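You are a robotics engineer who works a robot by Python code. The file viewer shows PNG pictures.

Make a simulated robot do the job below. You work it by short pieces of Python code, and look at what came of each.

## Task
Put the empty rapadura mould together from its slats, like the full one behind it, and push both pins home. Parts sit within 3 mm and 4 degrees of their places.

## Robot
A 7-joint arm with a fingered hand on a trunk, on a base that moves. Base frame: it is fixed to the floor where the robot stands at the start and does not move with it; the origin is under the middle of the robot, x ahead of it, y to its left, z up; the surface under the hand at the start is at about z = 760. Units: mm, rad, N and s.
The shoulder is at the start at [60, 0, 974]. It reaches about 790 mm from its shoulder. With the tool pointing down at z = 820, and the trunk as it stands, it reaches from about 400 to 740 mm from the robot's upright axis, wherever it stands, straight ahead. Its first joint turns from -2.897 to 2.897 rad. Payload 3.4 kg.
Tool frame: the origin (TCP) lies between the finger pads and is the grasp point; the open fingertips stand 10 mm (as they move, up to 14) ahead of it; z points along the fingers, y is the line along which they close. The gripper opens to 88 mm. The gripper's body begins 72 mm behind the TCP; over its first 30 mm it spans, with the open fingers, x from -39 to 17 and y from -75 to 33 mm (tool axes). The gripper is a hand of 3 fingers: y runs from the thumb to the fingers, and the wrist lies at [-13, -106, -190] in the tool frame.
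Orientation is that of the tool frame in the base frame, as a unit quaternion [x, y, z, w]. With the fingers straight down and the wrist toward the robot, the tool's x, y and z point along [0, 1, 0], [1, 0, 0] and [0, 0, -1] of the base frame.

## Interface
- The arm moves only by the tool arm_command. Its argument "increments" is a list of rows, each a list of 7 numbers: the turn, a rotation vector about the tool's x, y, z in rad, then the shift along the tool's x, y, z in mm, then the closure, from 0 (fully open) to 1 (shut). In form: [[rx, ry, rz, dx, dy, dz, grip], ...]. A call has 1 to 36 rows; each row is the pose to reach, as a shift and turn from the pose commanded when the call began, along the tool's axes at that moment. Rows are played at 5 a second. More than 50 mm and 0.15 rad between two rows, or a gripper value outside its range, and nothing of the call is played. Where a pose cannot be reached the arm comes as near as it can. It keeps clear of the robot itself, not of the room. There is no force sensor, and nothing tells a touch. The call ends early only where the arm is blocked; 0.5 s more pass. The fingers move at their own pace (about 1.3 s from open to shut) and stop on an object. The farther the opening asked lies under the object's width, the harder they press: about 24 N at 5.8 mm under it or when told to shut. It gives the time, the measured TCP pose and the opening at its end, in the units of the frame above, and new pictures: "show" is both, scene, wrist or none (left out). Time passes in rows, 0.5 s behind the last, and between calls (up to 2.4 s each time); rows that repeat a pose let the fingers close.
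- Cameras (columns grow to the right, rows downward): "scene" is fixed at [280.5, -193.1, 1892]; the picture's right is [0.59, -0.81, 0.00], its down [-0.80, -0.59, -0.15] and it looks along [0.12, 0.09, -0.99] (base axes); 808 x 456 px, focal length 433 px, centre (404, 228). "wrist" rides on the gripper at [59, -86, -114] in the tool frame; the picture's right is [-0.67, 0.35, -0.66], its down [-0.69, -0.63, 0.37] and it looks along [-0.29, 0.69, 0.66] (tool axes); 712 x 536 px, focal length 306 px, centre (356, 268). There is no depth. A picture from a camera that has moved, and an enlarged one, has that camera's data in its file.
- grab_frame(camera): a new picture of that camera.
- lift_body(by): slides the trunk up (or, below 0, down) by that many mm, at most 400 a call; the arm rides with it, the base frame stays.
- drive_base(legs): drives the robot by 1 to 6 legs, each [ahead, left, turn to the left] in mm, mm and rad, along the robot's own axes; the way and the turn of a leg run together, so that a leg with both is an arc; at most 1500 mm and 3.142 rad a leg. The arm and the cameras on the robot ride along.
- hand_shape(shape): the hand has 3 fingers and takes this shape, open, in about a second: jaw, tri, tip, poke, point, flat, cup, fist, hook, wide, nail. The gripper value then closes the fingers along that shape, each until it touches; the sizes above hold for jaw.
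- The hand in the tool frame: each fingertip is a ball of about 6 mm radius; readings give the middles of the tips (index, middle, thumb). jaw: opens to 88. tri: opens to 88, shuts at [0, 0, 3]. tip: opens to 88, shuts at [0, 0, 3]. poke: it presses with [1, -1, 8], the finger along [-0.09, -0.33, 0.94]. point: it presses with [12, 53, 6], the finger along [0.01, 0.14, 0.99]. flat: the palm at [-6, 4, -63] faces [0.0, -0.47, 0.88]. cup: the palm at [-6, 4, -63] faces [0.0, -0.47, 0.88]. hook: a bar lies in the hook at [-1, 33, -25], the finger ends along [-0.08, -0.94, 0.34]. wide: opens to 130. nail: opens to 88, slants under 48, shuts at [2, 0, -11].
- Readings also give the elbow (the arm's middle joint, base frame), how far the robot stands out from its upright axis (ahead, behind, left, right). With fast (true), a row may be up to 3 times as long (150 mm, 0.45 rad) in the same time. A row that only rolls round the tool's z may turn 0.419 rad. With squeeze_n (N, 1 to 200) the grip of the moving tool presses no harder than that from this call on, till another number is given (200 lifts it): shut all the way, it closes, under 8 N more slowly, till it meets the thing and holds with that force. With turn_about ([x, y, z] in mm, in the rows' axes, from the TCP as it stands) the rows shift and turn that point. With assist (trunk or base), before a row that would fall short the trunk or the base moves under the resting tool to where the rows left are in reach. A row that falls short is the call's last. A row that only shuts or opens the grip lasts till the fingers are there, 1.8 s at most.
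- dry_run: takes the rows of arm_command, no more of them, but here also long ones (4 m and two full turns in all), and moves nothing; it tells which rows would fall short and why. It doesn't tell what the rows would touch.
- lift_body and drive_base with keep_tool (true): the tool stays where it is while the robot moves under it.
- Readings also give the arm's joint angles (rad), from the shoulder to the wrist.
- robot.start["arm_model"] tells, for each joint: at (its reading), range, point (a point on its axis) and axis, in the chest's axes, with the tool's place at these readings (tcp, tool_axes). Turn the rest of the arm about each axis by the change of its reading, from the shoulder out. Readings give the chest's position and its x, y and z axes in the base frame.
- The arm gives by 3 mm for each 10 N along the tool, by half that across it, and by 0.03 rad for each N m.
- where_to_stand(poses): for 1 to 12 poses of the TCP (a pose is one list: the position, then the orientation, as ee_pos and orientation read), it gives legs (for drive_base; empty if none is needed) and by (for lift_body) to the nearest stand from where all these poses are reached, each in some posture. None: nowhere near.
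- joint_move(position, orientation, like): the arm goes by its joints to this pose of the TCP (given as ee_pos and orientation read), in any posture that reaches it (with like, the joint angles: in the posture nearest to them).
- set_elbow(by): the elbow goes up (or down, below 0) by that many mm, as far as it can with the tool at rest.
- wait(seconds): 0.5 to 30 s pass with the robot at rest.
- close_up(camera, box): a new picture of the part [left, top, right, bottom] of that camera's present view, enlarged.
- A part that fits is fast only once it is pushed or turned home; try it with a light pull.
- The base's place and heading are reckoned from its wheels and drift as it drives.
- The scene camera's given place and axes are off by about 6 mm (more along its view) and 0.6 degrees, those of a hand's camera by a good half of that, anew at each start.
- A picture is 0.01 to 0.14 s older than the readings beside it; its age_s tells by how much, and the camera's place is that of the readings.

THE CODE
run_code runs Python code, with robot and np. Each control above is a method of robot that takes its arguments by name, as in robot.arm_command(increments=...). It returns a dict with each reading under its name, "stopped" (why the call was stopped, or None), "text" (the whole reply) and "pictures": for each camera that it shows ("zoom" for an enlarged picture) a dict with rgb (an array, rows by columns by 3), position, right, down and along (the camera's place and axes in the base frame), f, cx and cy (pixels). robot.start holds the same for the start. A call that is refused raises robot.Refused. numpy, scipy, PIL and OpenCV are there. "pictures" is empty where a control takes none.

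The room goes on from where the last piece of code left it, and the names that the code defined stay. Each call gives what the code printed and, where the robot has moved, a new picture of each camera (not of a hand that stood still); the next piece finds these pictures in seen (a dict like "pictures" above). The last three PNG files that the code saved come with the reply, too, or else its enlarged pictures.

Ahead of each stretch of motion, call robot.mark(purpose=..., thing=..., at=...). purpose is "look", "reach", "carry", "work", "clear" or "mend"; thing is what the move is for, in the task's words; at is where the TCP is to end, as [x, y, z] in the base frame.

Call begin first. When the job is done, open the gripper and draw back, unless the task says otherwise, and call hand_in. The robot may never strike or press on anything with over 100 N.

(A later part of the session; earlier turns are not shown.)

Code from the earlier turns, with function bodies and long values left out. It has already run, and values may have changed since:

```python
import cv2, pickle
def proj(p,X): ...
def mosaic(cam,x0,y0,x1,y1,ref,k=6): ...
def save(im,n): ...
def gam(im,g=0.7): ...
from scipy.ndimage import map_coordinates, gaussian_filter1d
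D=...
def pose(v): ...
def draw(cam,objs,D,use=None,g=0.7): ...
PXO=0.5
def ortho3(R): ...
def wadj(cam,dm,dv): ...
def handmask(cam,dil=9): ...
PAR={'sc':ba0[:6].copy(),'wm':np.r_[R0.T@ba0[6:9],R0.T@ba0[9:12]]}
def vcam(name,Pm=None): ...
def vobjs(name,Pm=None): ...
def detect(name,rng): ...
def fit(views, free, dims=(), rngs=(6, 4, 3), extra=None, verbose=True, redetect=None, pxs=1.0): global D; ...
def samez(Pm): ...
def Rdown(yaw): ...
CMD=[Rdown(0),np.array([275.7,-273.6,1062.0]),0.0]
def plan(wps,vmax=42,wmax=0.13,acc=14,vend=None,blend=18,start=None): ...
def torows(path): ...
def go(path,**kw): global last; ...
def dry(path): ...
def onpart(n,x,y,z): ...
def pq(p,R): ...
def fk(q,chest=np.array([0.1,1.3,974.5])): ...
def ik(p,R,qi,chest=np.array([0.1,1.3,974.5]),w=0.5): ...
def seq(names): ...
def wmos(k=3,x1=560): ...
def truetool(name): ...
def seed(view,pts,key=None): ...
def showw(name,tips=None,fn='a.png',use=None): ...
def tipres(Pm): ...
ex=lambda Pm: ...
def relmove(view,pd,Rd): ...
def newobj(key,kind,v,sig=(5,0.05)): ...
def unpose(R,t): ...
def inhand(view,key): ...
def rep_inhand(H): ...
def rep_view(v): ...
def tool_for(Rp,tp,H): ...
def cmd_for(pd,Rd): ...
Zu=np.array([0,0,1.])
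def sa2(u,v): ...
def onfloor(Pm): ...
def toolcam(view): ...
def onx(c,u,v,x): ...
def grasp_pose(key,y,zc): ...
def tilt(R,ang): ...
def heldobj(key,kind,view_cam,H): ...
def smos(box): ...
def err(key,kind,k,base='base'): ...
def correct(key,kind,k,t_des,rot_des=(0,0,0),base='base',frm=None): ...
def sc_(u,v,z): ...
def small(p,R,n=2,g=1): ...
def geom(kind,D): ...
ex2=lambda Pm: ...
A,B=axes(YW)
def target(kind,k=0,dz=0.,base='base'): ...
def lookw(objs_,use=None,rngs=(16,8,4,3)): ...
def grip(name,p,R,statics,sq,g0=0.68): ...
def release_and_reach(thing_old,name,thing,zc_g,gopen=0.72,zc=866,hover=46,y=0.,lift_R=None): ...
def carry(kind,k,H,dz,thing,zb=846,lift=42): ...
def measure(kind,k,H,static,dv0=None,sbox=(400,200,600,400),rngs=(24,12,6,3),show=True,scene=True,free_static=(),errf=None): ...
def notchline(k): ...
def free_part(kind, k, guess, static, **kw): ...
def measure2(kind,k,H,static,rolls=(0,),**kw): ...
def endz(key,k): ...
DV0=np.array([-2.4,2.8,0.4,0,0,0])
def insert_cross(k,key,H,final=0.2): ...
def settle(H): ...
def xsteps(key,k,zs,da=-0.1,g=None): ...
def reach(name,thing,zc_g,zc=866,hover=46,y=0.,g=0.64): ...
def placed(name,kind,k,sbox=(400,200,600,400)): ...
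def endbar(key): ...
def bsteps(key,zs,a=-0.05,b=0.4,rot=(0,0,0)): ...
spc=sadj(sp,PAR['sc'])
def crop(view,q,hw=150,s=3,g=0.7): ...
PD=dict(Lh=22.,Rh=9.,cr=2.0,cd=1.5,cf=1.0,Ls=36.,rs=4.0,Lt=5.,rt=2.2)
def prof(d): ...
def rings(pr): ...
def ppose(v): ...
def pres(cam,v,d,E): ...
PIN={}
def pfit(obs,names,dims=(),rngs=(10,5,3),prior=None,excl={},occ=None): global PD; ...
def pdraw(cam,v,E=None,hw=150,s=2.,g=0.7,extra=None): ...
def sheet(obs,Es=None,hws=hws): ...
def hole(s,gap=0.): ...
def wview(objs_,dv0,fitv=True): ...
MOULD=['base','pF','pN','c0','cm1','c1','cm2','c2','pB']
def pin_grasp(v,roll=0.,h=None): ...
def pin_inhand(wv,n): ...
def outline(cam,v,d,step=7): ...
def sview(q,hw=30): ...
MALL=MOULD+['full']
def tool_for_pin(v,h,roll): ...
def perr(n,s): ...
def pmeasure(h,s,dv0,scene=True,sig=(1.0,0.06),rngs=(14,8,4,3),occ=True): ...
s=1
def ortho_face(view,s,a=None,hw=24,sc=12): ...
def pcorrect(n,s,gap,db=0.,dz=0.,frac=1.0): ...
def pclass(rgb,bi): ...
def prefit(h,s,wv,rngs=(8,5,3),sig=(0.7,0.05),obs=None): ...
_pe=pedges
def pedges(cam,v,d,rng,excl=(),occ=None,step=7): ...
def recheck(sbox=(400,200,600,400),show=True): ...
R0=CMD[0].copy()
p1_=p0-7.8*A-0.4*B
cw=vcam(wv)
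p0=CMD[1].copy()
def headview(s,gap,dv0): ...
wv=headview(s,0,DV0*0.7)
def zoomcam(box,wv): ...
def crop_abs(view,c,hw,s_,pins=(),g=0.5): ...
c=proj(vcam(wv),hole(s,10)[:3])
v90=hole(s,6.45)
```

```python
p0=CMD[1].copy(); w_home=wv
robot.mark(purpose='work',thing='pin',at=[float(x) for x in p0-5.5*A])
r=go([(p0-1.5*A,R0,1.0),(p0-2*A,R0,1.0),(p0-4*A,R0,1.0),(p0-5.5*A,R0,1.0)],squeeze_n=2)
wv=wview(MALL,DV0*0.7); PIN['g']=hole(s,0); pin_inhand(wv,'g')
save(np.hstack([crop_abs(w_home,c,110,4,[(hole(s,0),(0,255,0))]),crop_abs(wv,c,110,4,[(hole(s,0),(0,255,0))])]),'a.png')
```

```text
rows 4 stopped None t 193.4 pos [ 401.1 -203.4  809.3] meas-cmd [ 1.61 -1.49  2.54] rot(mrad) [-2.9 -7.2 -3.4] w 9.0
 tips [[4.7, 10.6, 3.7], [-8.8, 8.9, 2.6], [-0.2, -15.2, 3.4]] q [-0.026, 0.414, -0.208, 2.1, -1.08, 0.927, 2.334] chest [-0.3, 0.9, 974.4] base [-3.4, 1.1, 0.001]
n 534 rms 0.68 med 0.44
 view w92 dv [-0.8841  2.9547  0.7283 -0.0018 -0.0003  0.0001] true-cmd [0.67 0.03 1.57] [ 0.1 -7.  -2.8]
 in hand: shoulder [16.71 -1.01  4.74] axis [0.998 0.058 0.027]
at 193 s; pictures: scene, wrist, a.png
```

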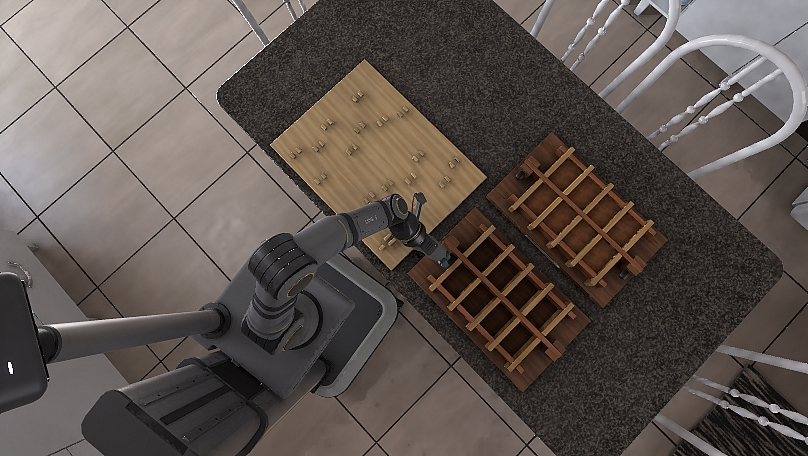

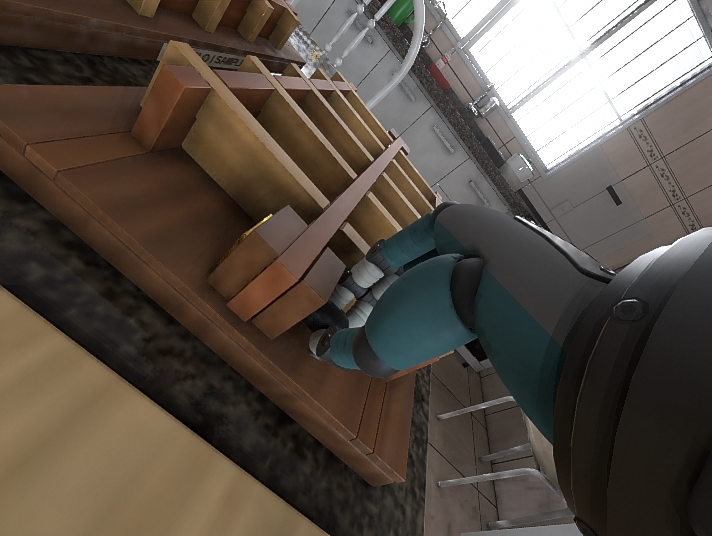

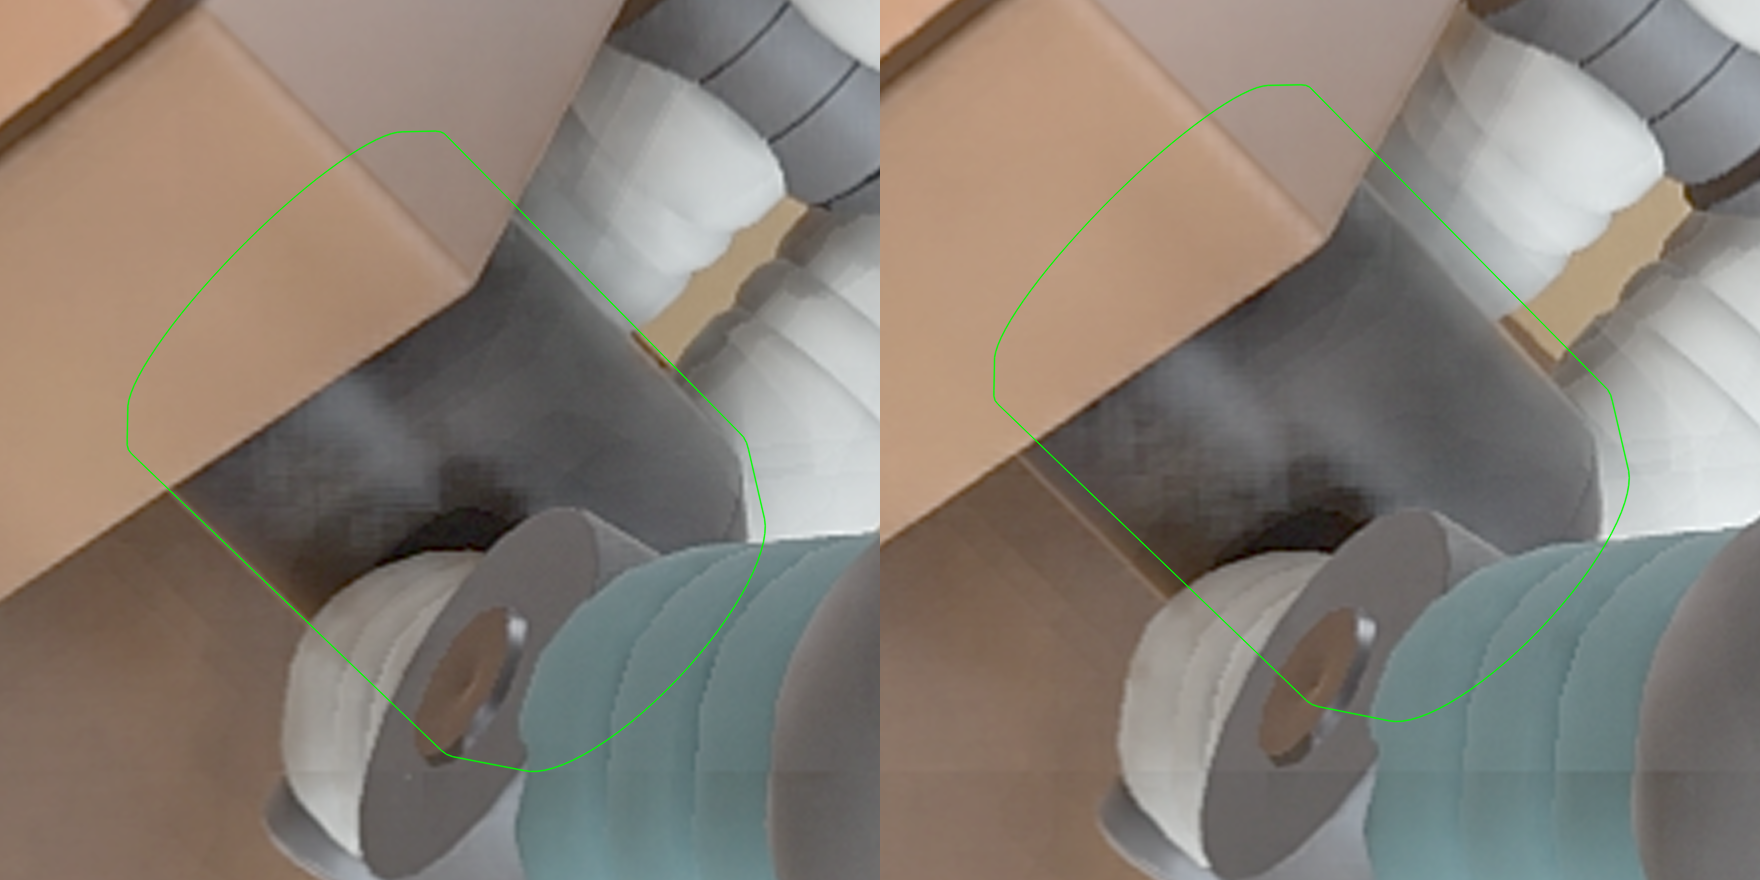

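```python
p0=CMD[1].copy(); R0=CMD[0].copy()
BIAS=[np.array([-1.9,-0.4,0.0]),np.array([0.0,0.002,0.003])]
XS=8.8; ZS=2.2
v=PIN['p0'].copy(); v[4]=0; v[3]=-0.19
p,R=cmd_for(*pin_grasp(v))
robot.mark(purpose='clear',thing='pin',at=[float(x) for x in p0+40*Zu])
r=go([(p0,R0,0.72)],squeeze_n=10)
path=plan([(p0+24*Zu-2*A,R0,0.72,22),(np.r_[p0[:2],850]-6*A,R0,0.68),(np.r_[p[:2],850],R,0.62),(p+36*Zu,R,0.62)],blend=[0,14,20],vmax=44,wmax=0.14)
print(len(path),robot.dry_run(increments=torows(path))['text'][:40])
robot.mark(purpose='reach',thing='pin',at=[float(x) for x in p])
r=go(path)
wv=wview(MOULD,DV0*0.8); cw=vcam(wv)
SHAFT_ONLY=False
def pclass(rgb,bi):
    r,g,b=[float(x) for x in rgb]
    return (b>r*0.8-4 and r<140 and g>0.8*r-4) if bi==0 else (((b<0.42*r and g>0.55*r and r>28) or r>235) if ONWOOD else (g-0.5*(r+b)>1.5 and b<0.8*r))
ONWOOD=True
print(PIN['p0'])
pfit([(cw,'p0','w'),(spc,'p0','s')],['p0'],rngs=(12,6,3),prior=lambda P_:[(P_['p0'][2]-787)/0.7,P_['p0'][4]/0.01]); print(PIN['p0'])
save(pdraw(cw,PIN['p0'],pfit.E[0],200,2.0),'a.png')
cs=sview(hole(1)[:3]); save(np.hstack([pdraw(cs,hole(1),None,110,4.0),pdraw(cw,hole(1),None,110,4.0)]),'b.png')
```

```text
rows 1 stopped None t 194.6 pos [ 399.4 -202.5  806.9] meas-cmd [-0.09 -0.59  0.14] rot(mrad) [-2.9 -6.9 -1.4] w 22.5
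 tips [[5.7, 19.4, 3.6], [-8.9, 18.2, 2.9], [0.7, -20.3, 3.1]] q [-0.026, 0.415, -0.208, 2.101, -1.08, 0.925, 2.335] chest [-0.5, 0.9, 974.4] base [-3.5, 1.1, 0.001]
10 every row is in reach
fingertips at the 
rows 10 stopped None t 197.6 pos [352.5  21.4 827. ] meas-cmd [-0.57  0.25  1.84] rot(mrad) [-2.2  0.2  2.6] w 33.3
 tips [[5.1, 23.0, 3.0], [-8.6, 22.5, 2.5], [-0.8, -23.9, 2.2]] q [-0.332, 0.22, 0.073, 2.175, -0.579, 1.215, 2.508] chest [-0.6, 1.2, 974.4] base [-3.5, 1.1, 0.001]
n 397 rms 0.55 med 0.27
 view w93 dv [-2.9225  1.4308 -0.0458 -0.0002 -0.0016 -0.001 ] true-cmd [-2.22 -0.11  0.24] [-2.2 -0.2  1.9]
[360.0432  20.2645 786.9627  -0.1952   0.0035]
n [64, 42] rms 0.88 sd [0.077 0.081 0.141 0.004 0.006]
[360.1501  19.3515 787.2446  -0.1847  -0.0105]
at 198 s; pictures: scene, wrist, a.png, b.png
```

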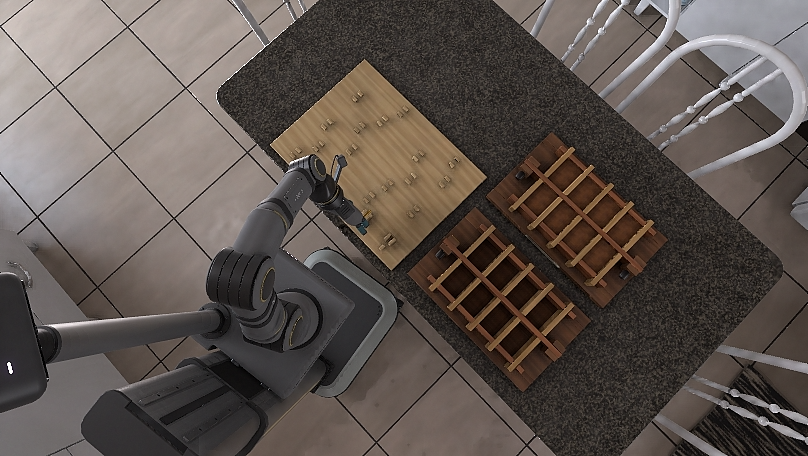

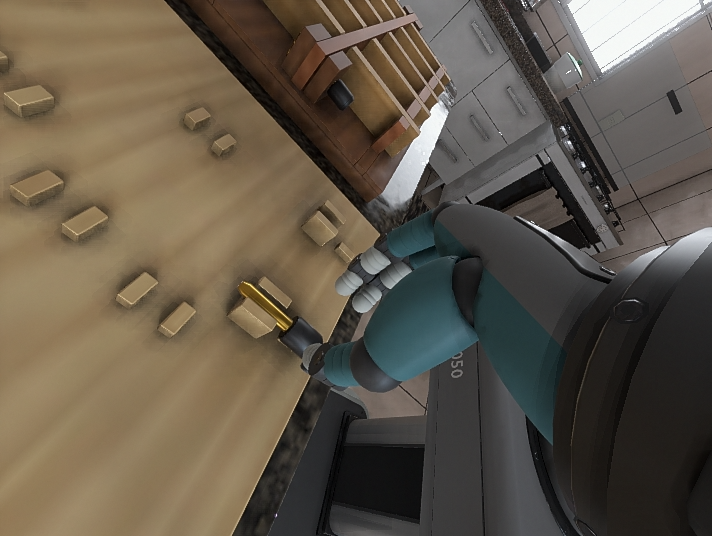

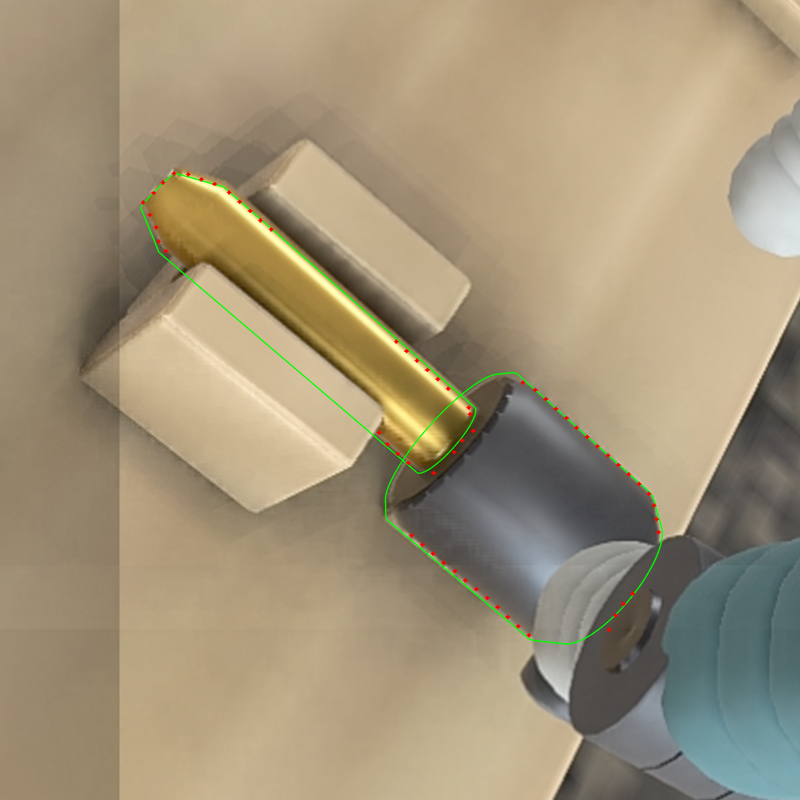

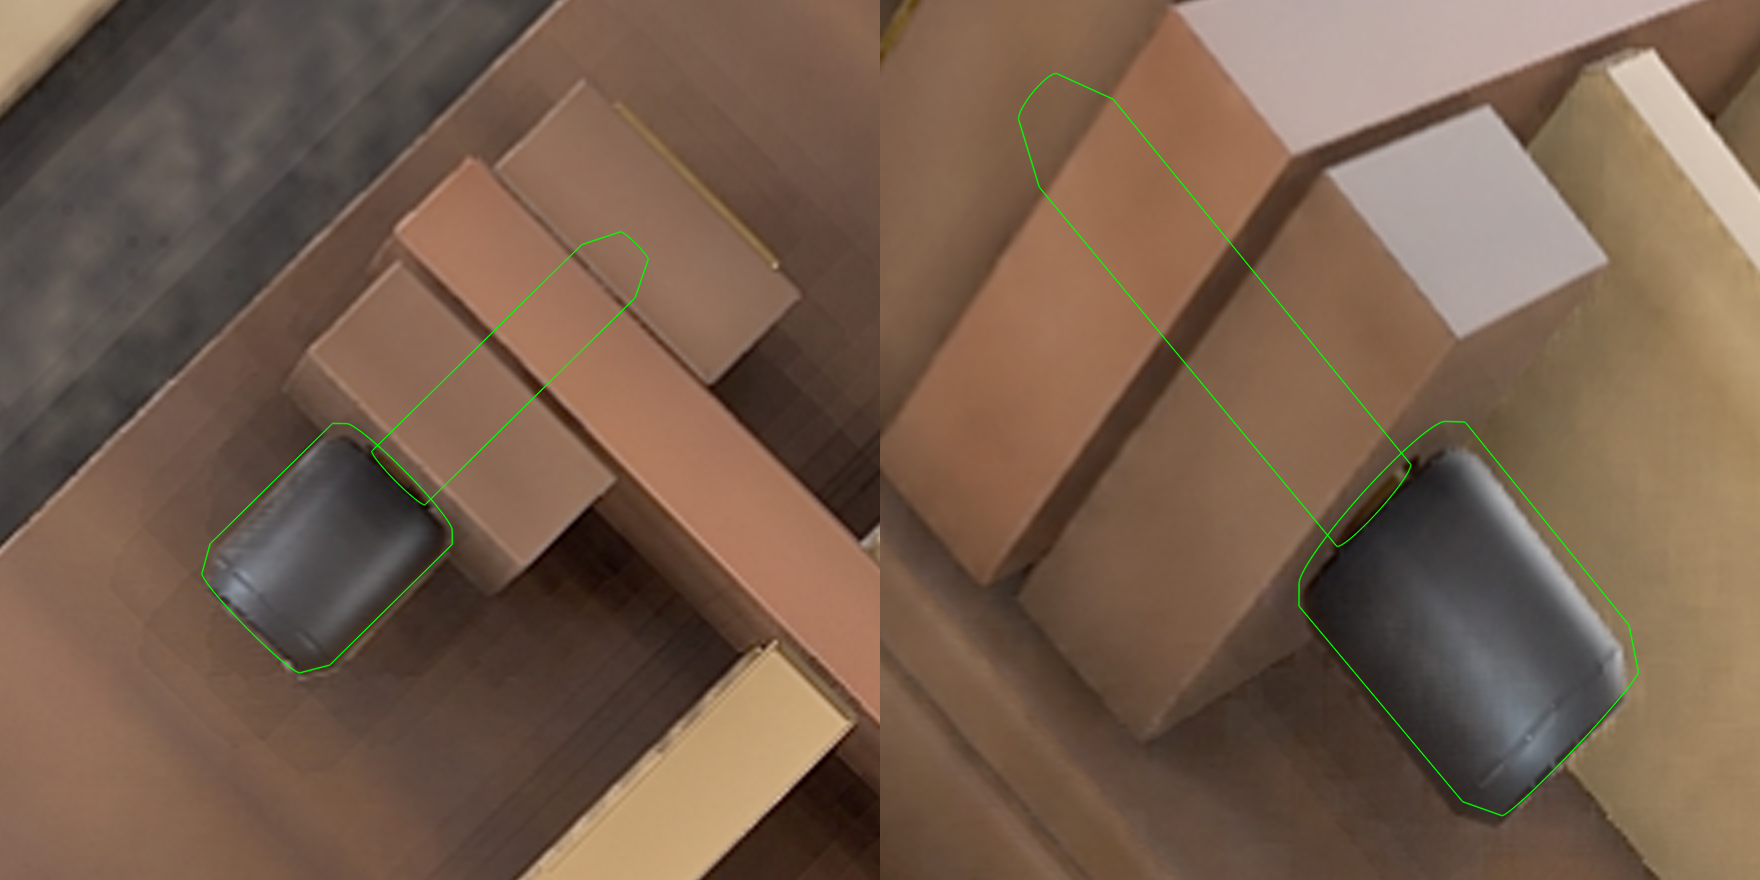

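```python
Rf,tf=pose(PAR['full'])
def fhole(s,gap=0.): return np.r_[tf+Rf@np.array([-(D['cg']/2+D['ct'])-gap,s*D['cb'],D['hz']]),PAR['full'][5],0]
ims=[]
for v_ in (hole(1),fhole(1),fhole(-1)):
    cs=sview(v_[:3]); ims.append(pdraw(cs,v_,None,100,3.2,g=0.5))
save(np.hstack(ims),'a.png')
u,v_=proj(seen['wrist'],hole(1,6)[:3]); print(u,v_)
z=robot.close_up(camera='wrist',box=[int(u-40),int(v_-30),int(u+40),int(v_+30)])['pictures']['zoom']
save(cv2.resize(gam(z['rgb'],0.55),None,fx=1.6,fy=1.6,interpolation=cv2.INTER_CUBIC),'b.png')
```

```text
339.79060298853614 92.05814067216508
at 198 s; pictures: a.png, b.png
```

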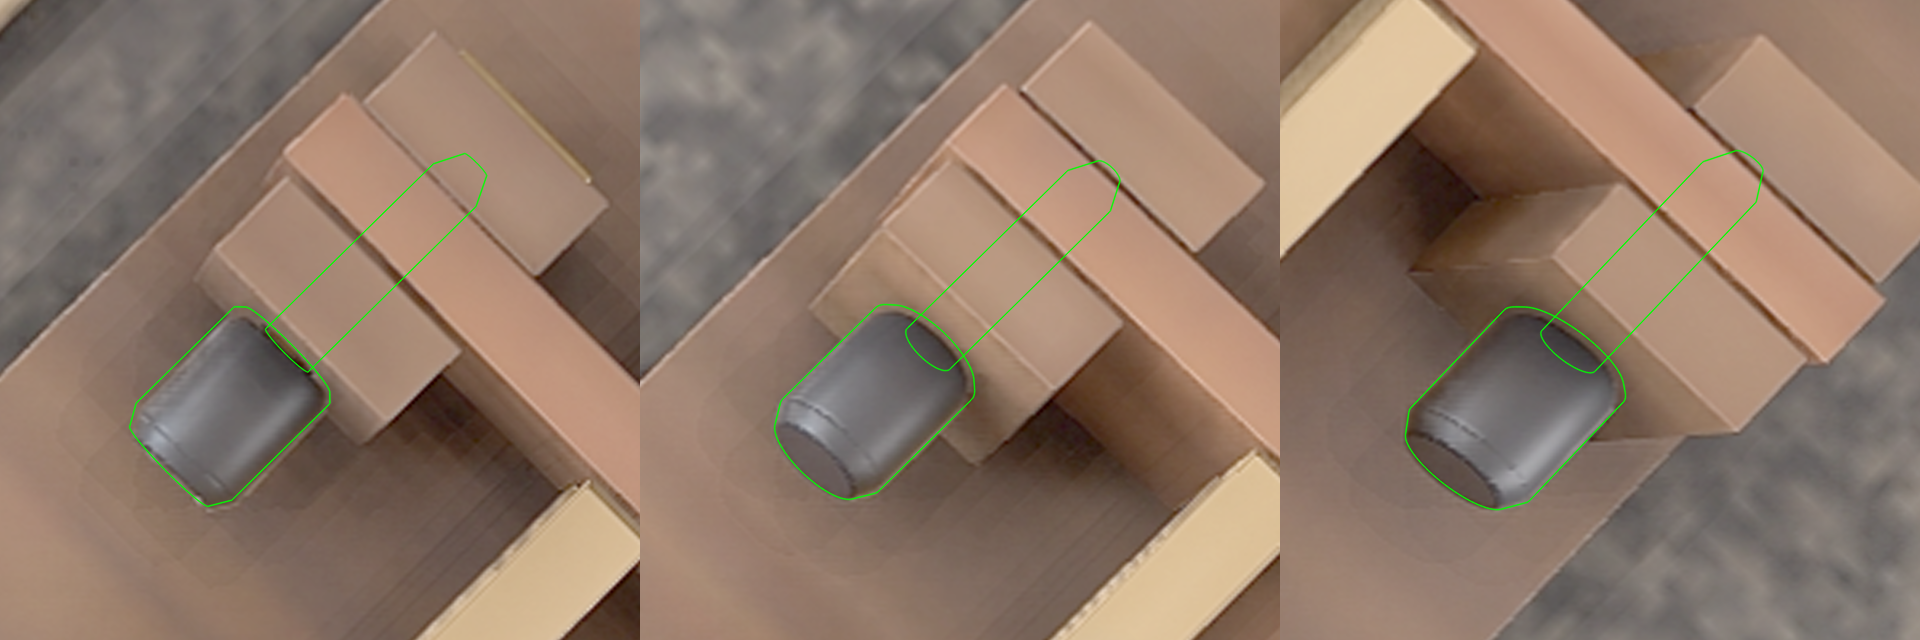

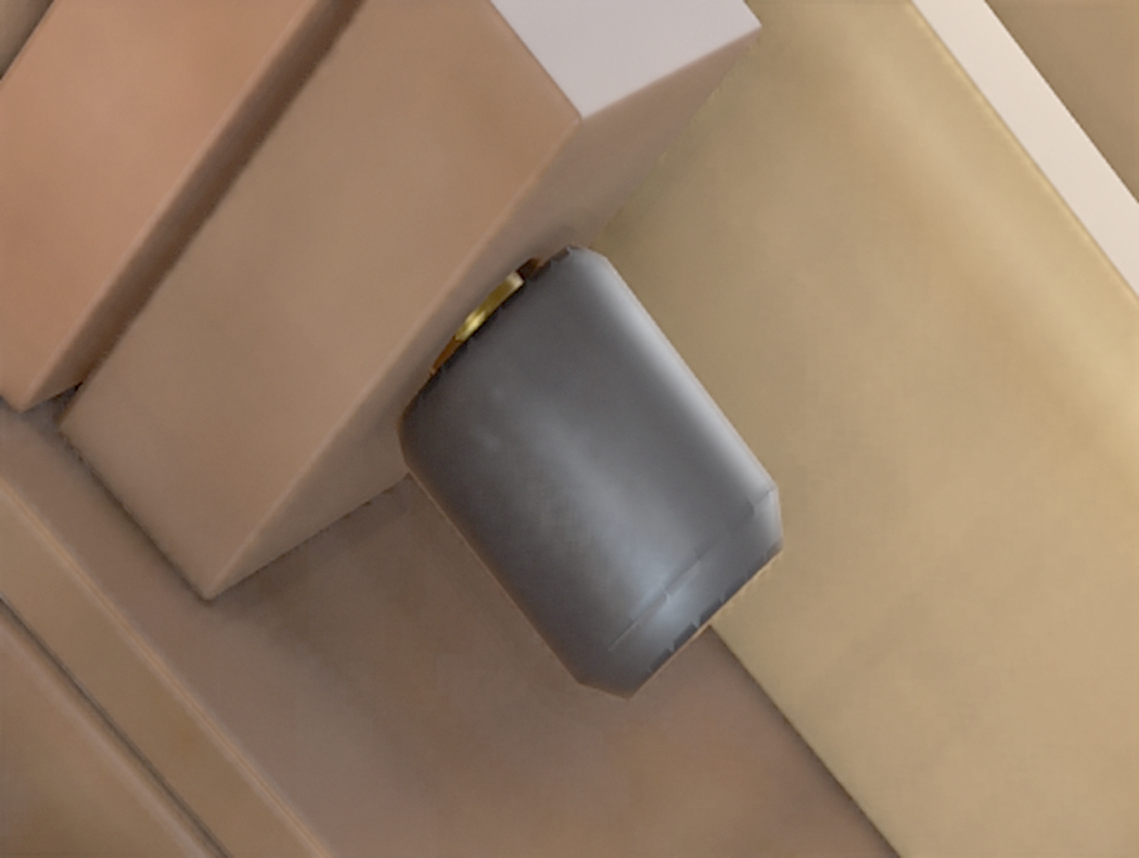

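```python
SHAFT_ONLY=False
def headfit(name,v0,cams,base='base',s=1):
    PIN[name]=v0.copy(); Rb,tb=pose(PAR[base])
    def pri(P_):
        R,t=ppose(P_[name]); q=Rb.T@(t+R[:,0]*16-v0[:3]); return [q[1]/0.4,q[2]/0.4,(P_[name][3]-v0[3])/0.03,P_[name][4]/0.03]
    pfit([(c_,name,'x') for c_ in cams],[name],rngs=(6,4,3),prior=pri)
    R,t=ppose(PIN[name]); print(name,'shoulder-home',(Rb.T@(t-v0[:3])).round(2),'axis mrad',((Rb.T@R[:,0])[1:]*1000).round(0))
    return [pdraw(c_,PIN[name],E,100,3.0,g=0.5) for c_,E in zip(cams,pfit.E)]
ims=headfit('L',hole(1),[sview(hole(1)[:3]),cw])
ims+=headfit('fL',fhole(1),[sview(fhole(1)[:3]),vcam('w75'),vcam('w76')],'full')
ims+=headfit('fR',fhole(-1),[sview(fhole(-1)[:3])],'full')
save(np.vstack([np.hstack(ims[:3]),np.hstack(ims[3:])]),'a.png')
```

```text
n [20, 30] rms 0.81 sd [0.115 0.171 0.136 0.011 0.009]
L shoulder-home [-0.43 -0.28 -0.74] axis mrad [28. 54.]
n [22, 16, 14] rms 0.8 sd [0.227 0.142 0.194 0.01  0.011]
fL shoulder-home [-0.08 -0.02 -0.26] axis mrad [ 7. -1.]
n [13] rms 0.74 sd [0.397 0.257 0.562 0.016 0.025]
fR shoulder-home [-0.82 -0.1  -0.18] axis mrad [-8. 16.]
at 198 s; pictures: a.png
```

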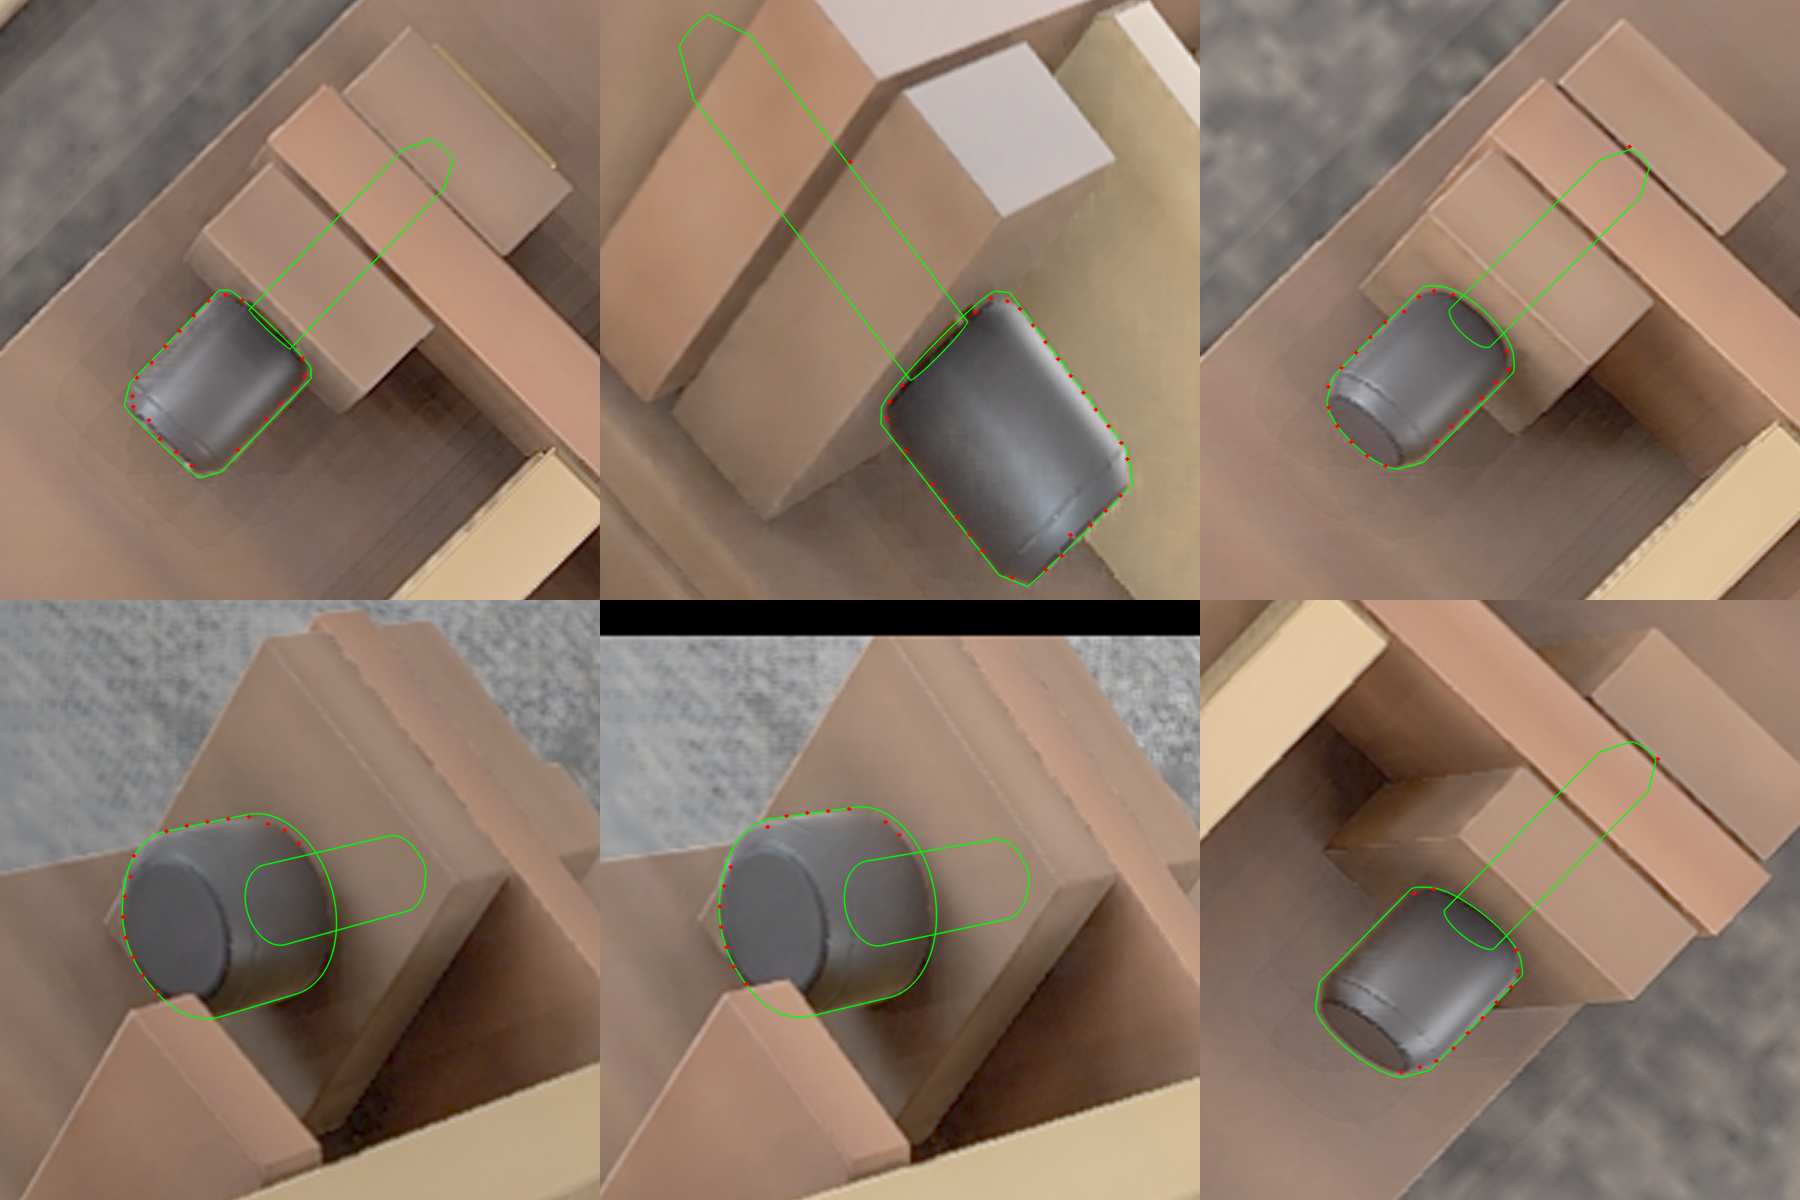

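```python
w_=robot.grab_frame(camera='wrist')['pictures']['wrist']
mz=wadj(mosaic('wrist',290,45,390,135,w_,k=6),PAR['wm'],PAR['v_'+wv])
cs=sview(hole(1)[:3]); PD0=dict(PD)
Rb,tb=pose(PAR['base'])
PIN['L']=hole(1,0.4); PIN['L'][2]-=0.7; PIN['L'][4]=-0.04
_so=pedges
def pedges_head(cam,v,d,rng,excl=(),occ=None,step=7):
    E=_pe(cam,v,d,rng,excl,occ,4)
    m=E[0]==0; return [e[m] for e in E]
pedges=pedges_head
def pclass(rgb,bi):
    r,g,b=[float(x) for x in rgb]
    return (b>r*0.78-3 and g>0.8*r-3) if bi==0 else False
pfit([(mz,'L','w'),(cs,'L','s')],['L'],dims=('Rh','cd','cr','cf','Lh'),rngs=(8,5,3))
R_,t_=ppose(PIN['L']); print((Rb.T@(t_-hole(1)[:3])).round(2),((Rb.T@R_[:,0])[1:]*1000).round(0),{k_:round(float(v),2) for k_,v in PD.items()})
save(np.hstack([pdraw(mz,PIN['L'],pfit.E[0],220,2.0,g=0.5),pdraw(cs,PIN['L'],pfit.E[1],80,5.5,g=0.5)]),'a.png')
PD1=dict(PD); PD=PD0; pedges=_so
```

```text
n [69, 34] rms 0.45 sd [0.116 0.177 0.123 0.015 0.008 0.069 0.164 0.227 0.156 0.158]
[-0.81  1.08  1.18] [38. 59.] {'Lh': 21.88, 'Rh': 7.68, 'cr': 2.71, 'cd': 2.15, 'cf': 1.84, 'Ls': 35.5, 'rs': 4.0, 'Lt': 3.9, 'rt': 2.1}
at 198 s; pictures: a.png
```

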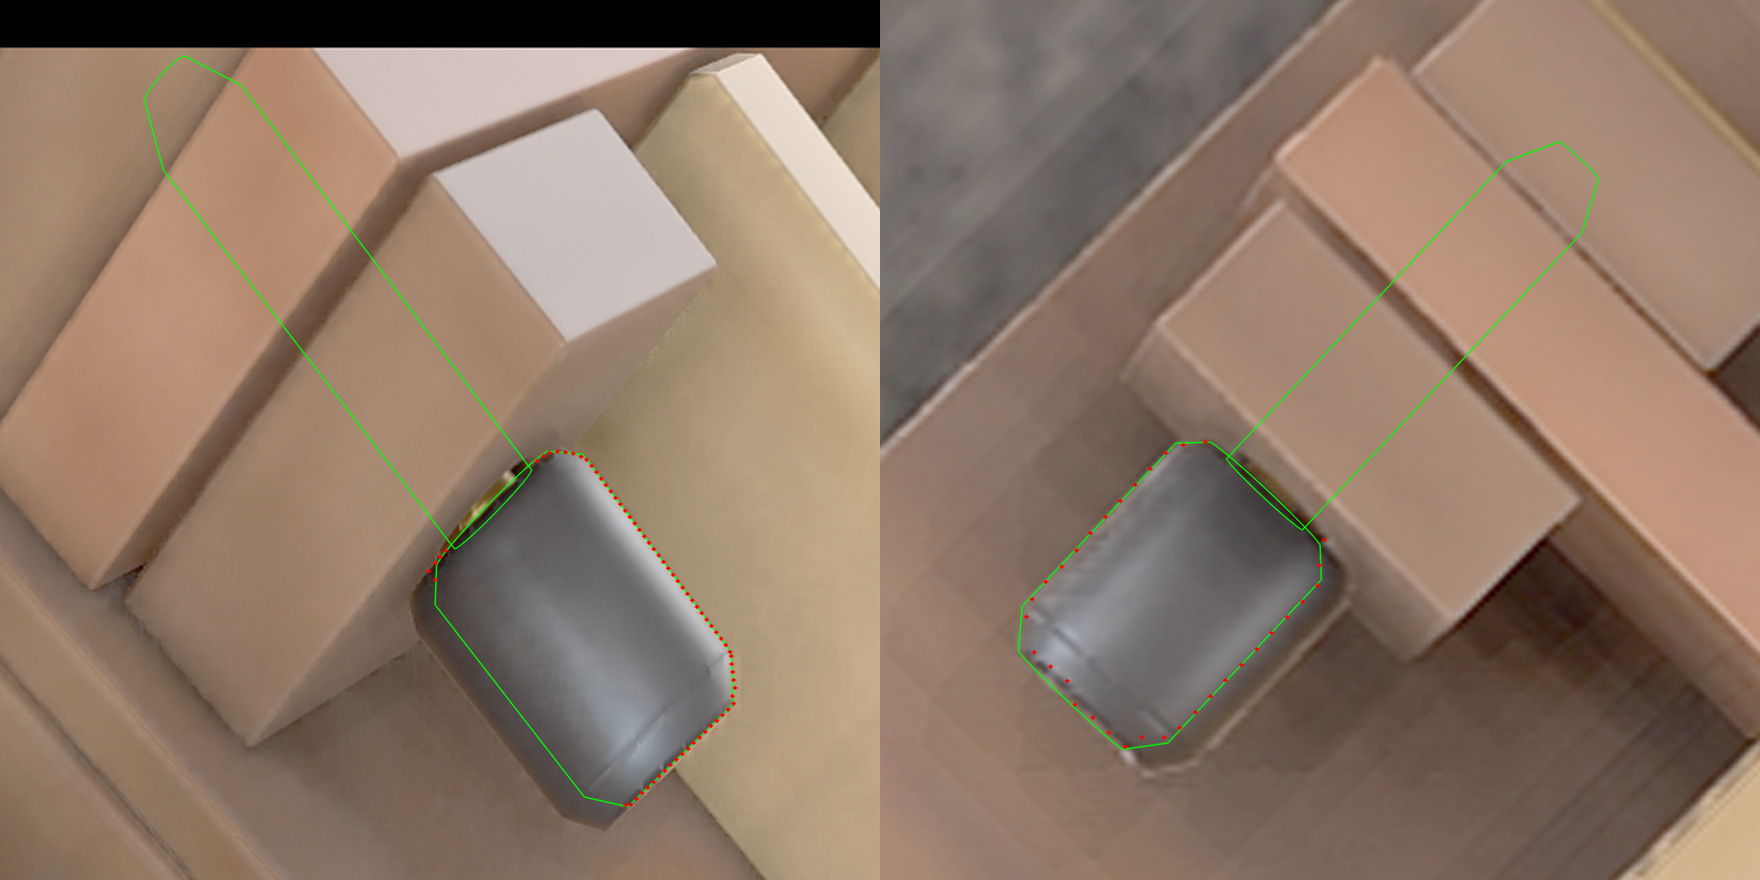

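```python
def pedges_plain(cam,v,d,rng,excl=(),occ=None,step=4):
    if 'fl' not in cam: cam['fl']=255*(cam['rgb'].astype(np.float32)/255)**0.6
    res=[]; offs=np.arange(-rng-3,rng+3.01,0.5)
    for bi,i,j,s_,u,nr,L in outline(cam,v,d,step)[0]:
        if bi: continue
        tg=np.array([-nr[1],nr[0]]); al=np.linspace(-2,2,5)
        G=(u+al[:,None,None]*tg+offs[None,:,None]*nr-PXO).astype(np.float32)
        pr=cv2.remap(cam['fl'],G[...,0],G[...,1],cv2.INTER_LINEAR).mean(0)
        gv=gaussian_filter1d(pr,1.6,axis=0,order=1)*2
        g=np.maximum(gv[:,0]-0.3*gv[:,2],0)      # redder outside than inside
        sc=g*np.exp(-0.5*(offs/(rng*0.9))**2); sc[:6]=0; sc[-6:]=0
        pk=np.r_[False,(g[1:-1]>=g[:-2])&(g[1:-1]>=g[2:]),False]; sc[~pk]=0; k_=np.argmax(sc)
        if sc[k_]<=0 or g[k_]<1.5: continue
        o=offs[k_]+0.25*(g[k_-1]-g[k_+1])/(g[k_-1]-2*g[k_]+g[k_+1]-1e-9); res.append((bi,i,j,s_,u+o*nr,nr))
    return [np.array([r_[i] for r_ in res]) for i in range(6)] if res else None
pedges=pedges_plain; PD=dict(PD0); PD.update(cf=1.6,cd=2.0,cr=2.7,Rh=8.9)
PIN['L']=hole(1,0.5); PIN['L'][2]-=0.7; PIN['L'][4]=-0.04; PIN['L'][3]+=0.02
pfit([(mz,'L','w'),(cs,'L','s')],['L'],dims=('Rh','cd','cr','cf','Lh'),rngs=(4,3,2))
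R_,t_=ppose(PIN['L']); print((Rb.T@(t_-hole(1)[:3])).round(2),((Rb.T@R_[:,0])[1:]*1000).round(0),{k_:round(float(v),2) for k_,v in PD.items()})
save(np.hstack([pdraw(mz,PIN['L'],pfit.E[0],220,2.0,g=0.5),pdraw(cs,PIN['L'],pfit.E[1],80,5.5,g=0.5)]),'a.png')
PD1=dict(PD); pedges=_so
```

```text
n [101, 29] rms 0.34 sd [0.095 0.18  0.099 0.013 0.007 0.021 0.144 0.174 0.16  0.158]
[-0.88  0.35 -0.18] [34. 61.] {'Lh': 21.65, 'Rh': 9.0, 'cr': 2.74, 'cd': 1.9, 'cf': 1.5, 'Ls': 35.5, 'rs': 4.0, 'Lt': 3.9, 'rt': 2.1}
at 198 s; pictures: a.png
```

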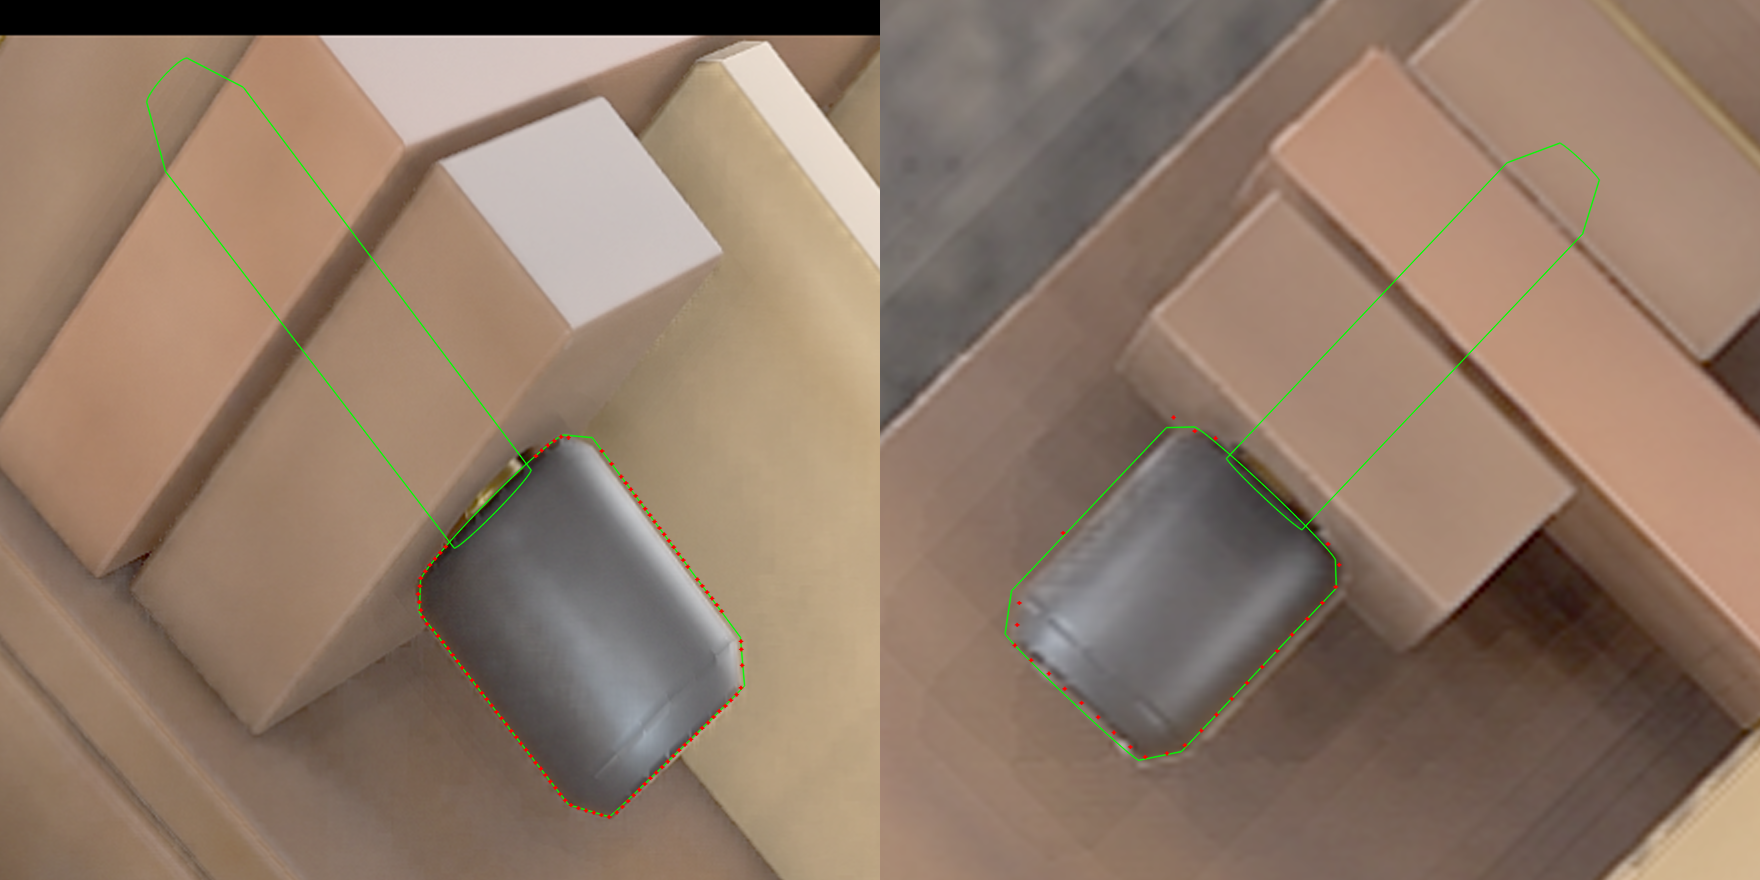

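```python
PD=dict(PD0); PD.update(cf=1.4,cd=1.9,cr=2.7,Lh=21.8)
def pclass(rgb,bi):
    r,g,b=[float(x) for x in rgb]
    return (b>r*0.8-4 and r<140 and g>0.8*r-4) if bi==0 else (((b<0.42*r and g>0.55*r and r>28) or r>235) if ONWOOD else (g-0.5*(r+b)>1.5 and b<0.8*r))
v=PIN['p0'].copy(); v[4]=0; v[3]=-0.19; XS=9.2; ZS=2.2
p,R=relmove(wv,*pin_grasp(v)); print(p,CMD[1])
robot.mark(purpose='reach',thing='pin',at=[float(x) for x in p])
r=go(plan([(p,R,0.64,20)],acc=10)+[(p,R,1.0)],squeeze_n=10)
wv=wview(MOULD,PAR['v_'+wv]); cw=vcam(wv); cs=sview(PIN['p0'][:3]); PIN['g']=PIN['p0'].copy(); SHAFT_ONLY=True
pfit([(cw,'g','w'),(cs,'g','s')],['g'],rngs=(8,5,3),prior=lambda P_:[(P_['g'][2]-787)/1.5,P_['g'][4]/0.05]); print(PIN['g']-PIN['p0']); h=pin_inhand(wv,'g')
save(np.hstack([pdraw(cw,PIN['g'],pfit.E[0],200,2.0),pdraw(cs,PIN['g'],pfit.E[1],100,4.0)]),'a.png')
```

```text
[353.1094  20.0185 789.2022] [353.0749  21.1481 825.1627]
rows 5 stopped None t 200.2 pos [352.1  19.1 790.6] meas-cmd [-1.01 -0.92  1.4 ] rot(mrad) [-4.3 -2.   1.6] w 13.8
 tips [[5.2, 10.7, 3.2], [-9.6, 10.9, 2.5], [0.5, -15.0, 2.7]] q [-0.335, 0.325, 0.061, 2.187, -0.616, 1.117, 2.574] chest [-0.5, 1.2, 974.4] base [-3.5, 1.1, 0.001]
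n 278 rms 0.59 med 0.33
 view w94 dv [-2.9153  0.8494 -0.0524 -0.0008 -0.0005 -0.0013] true-cmd [-1.02 -1.96 -0.33] [-4.  -0.5  0.6]
n [39, 15] rms 0.81 sd [0.086 0.235 0.317 0.011 0.015]
[ 0.1686 -0.721  -0.5353  0.0197 -0.055 ]
 in hand: shoulder [ 7.96 -2.13  2.17] axis [ 0.998 -0.026 -0.065]
at 200 s; pictures: scene, wrist, a.png
```

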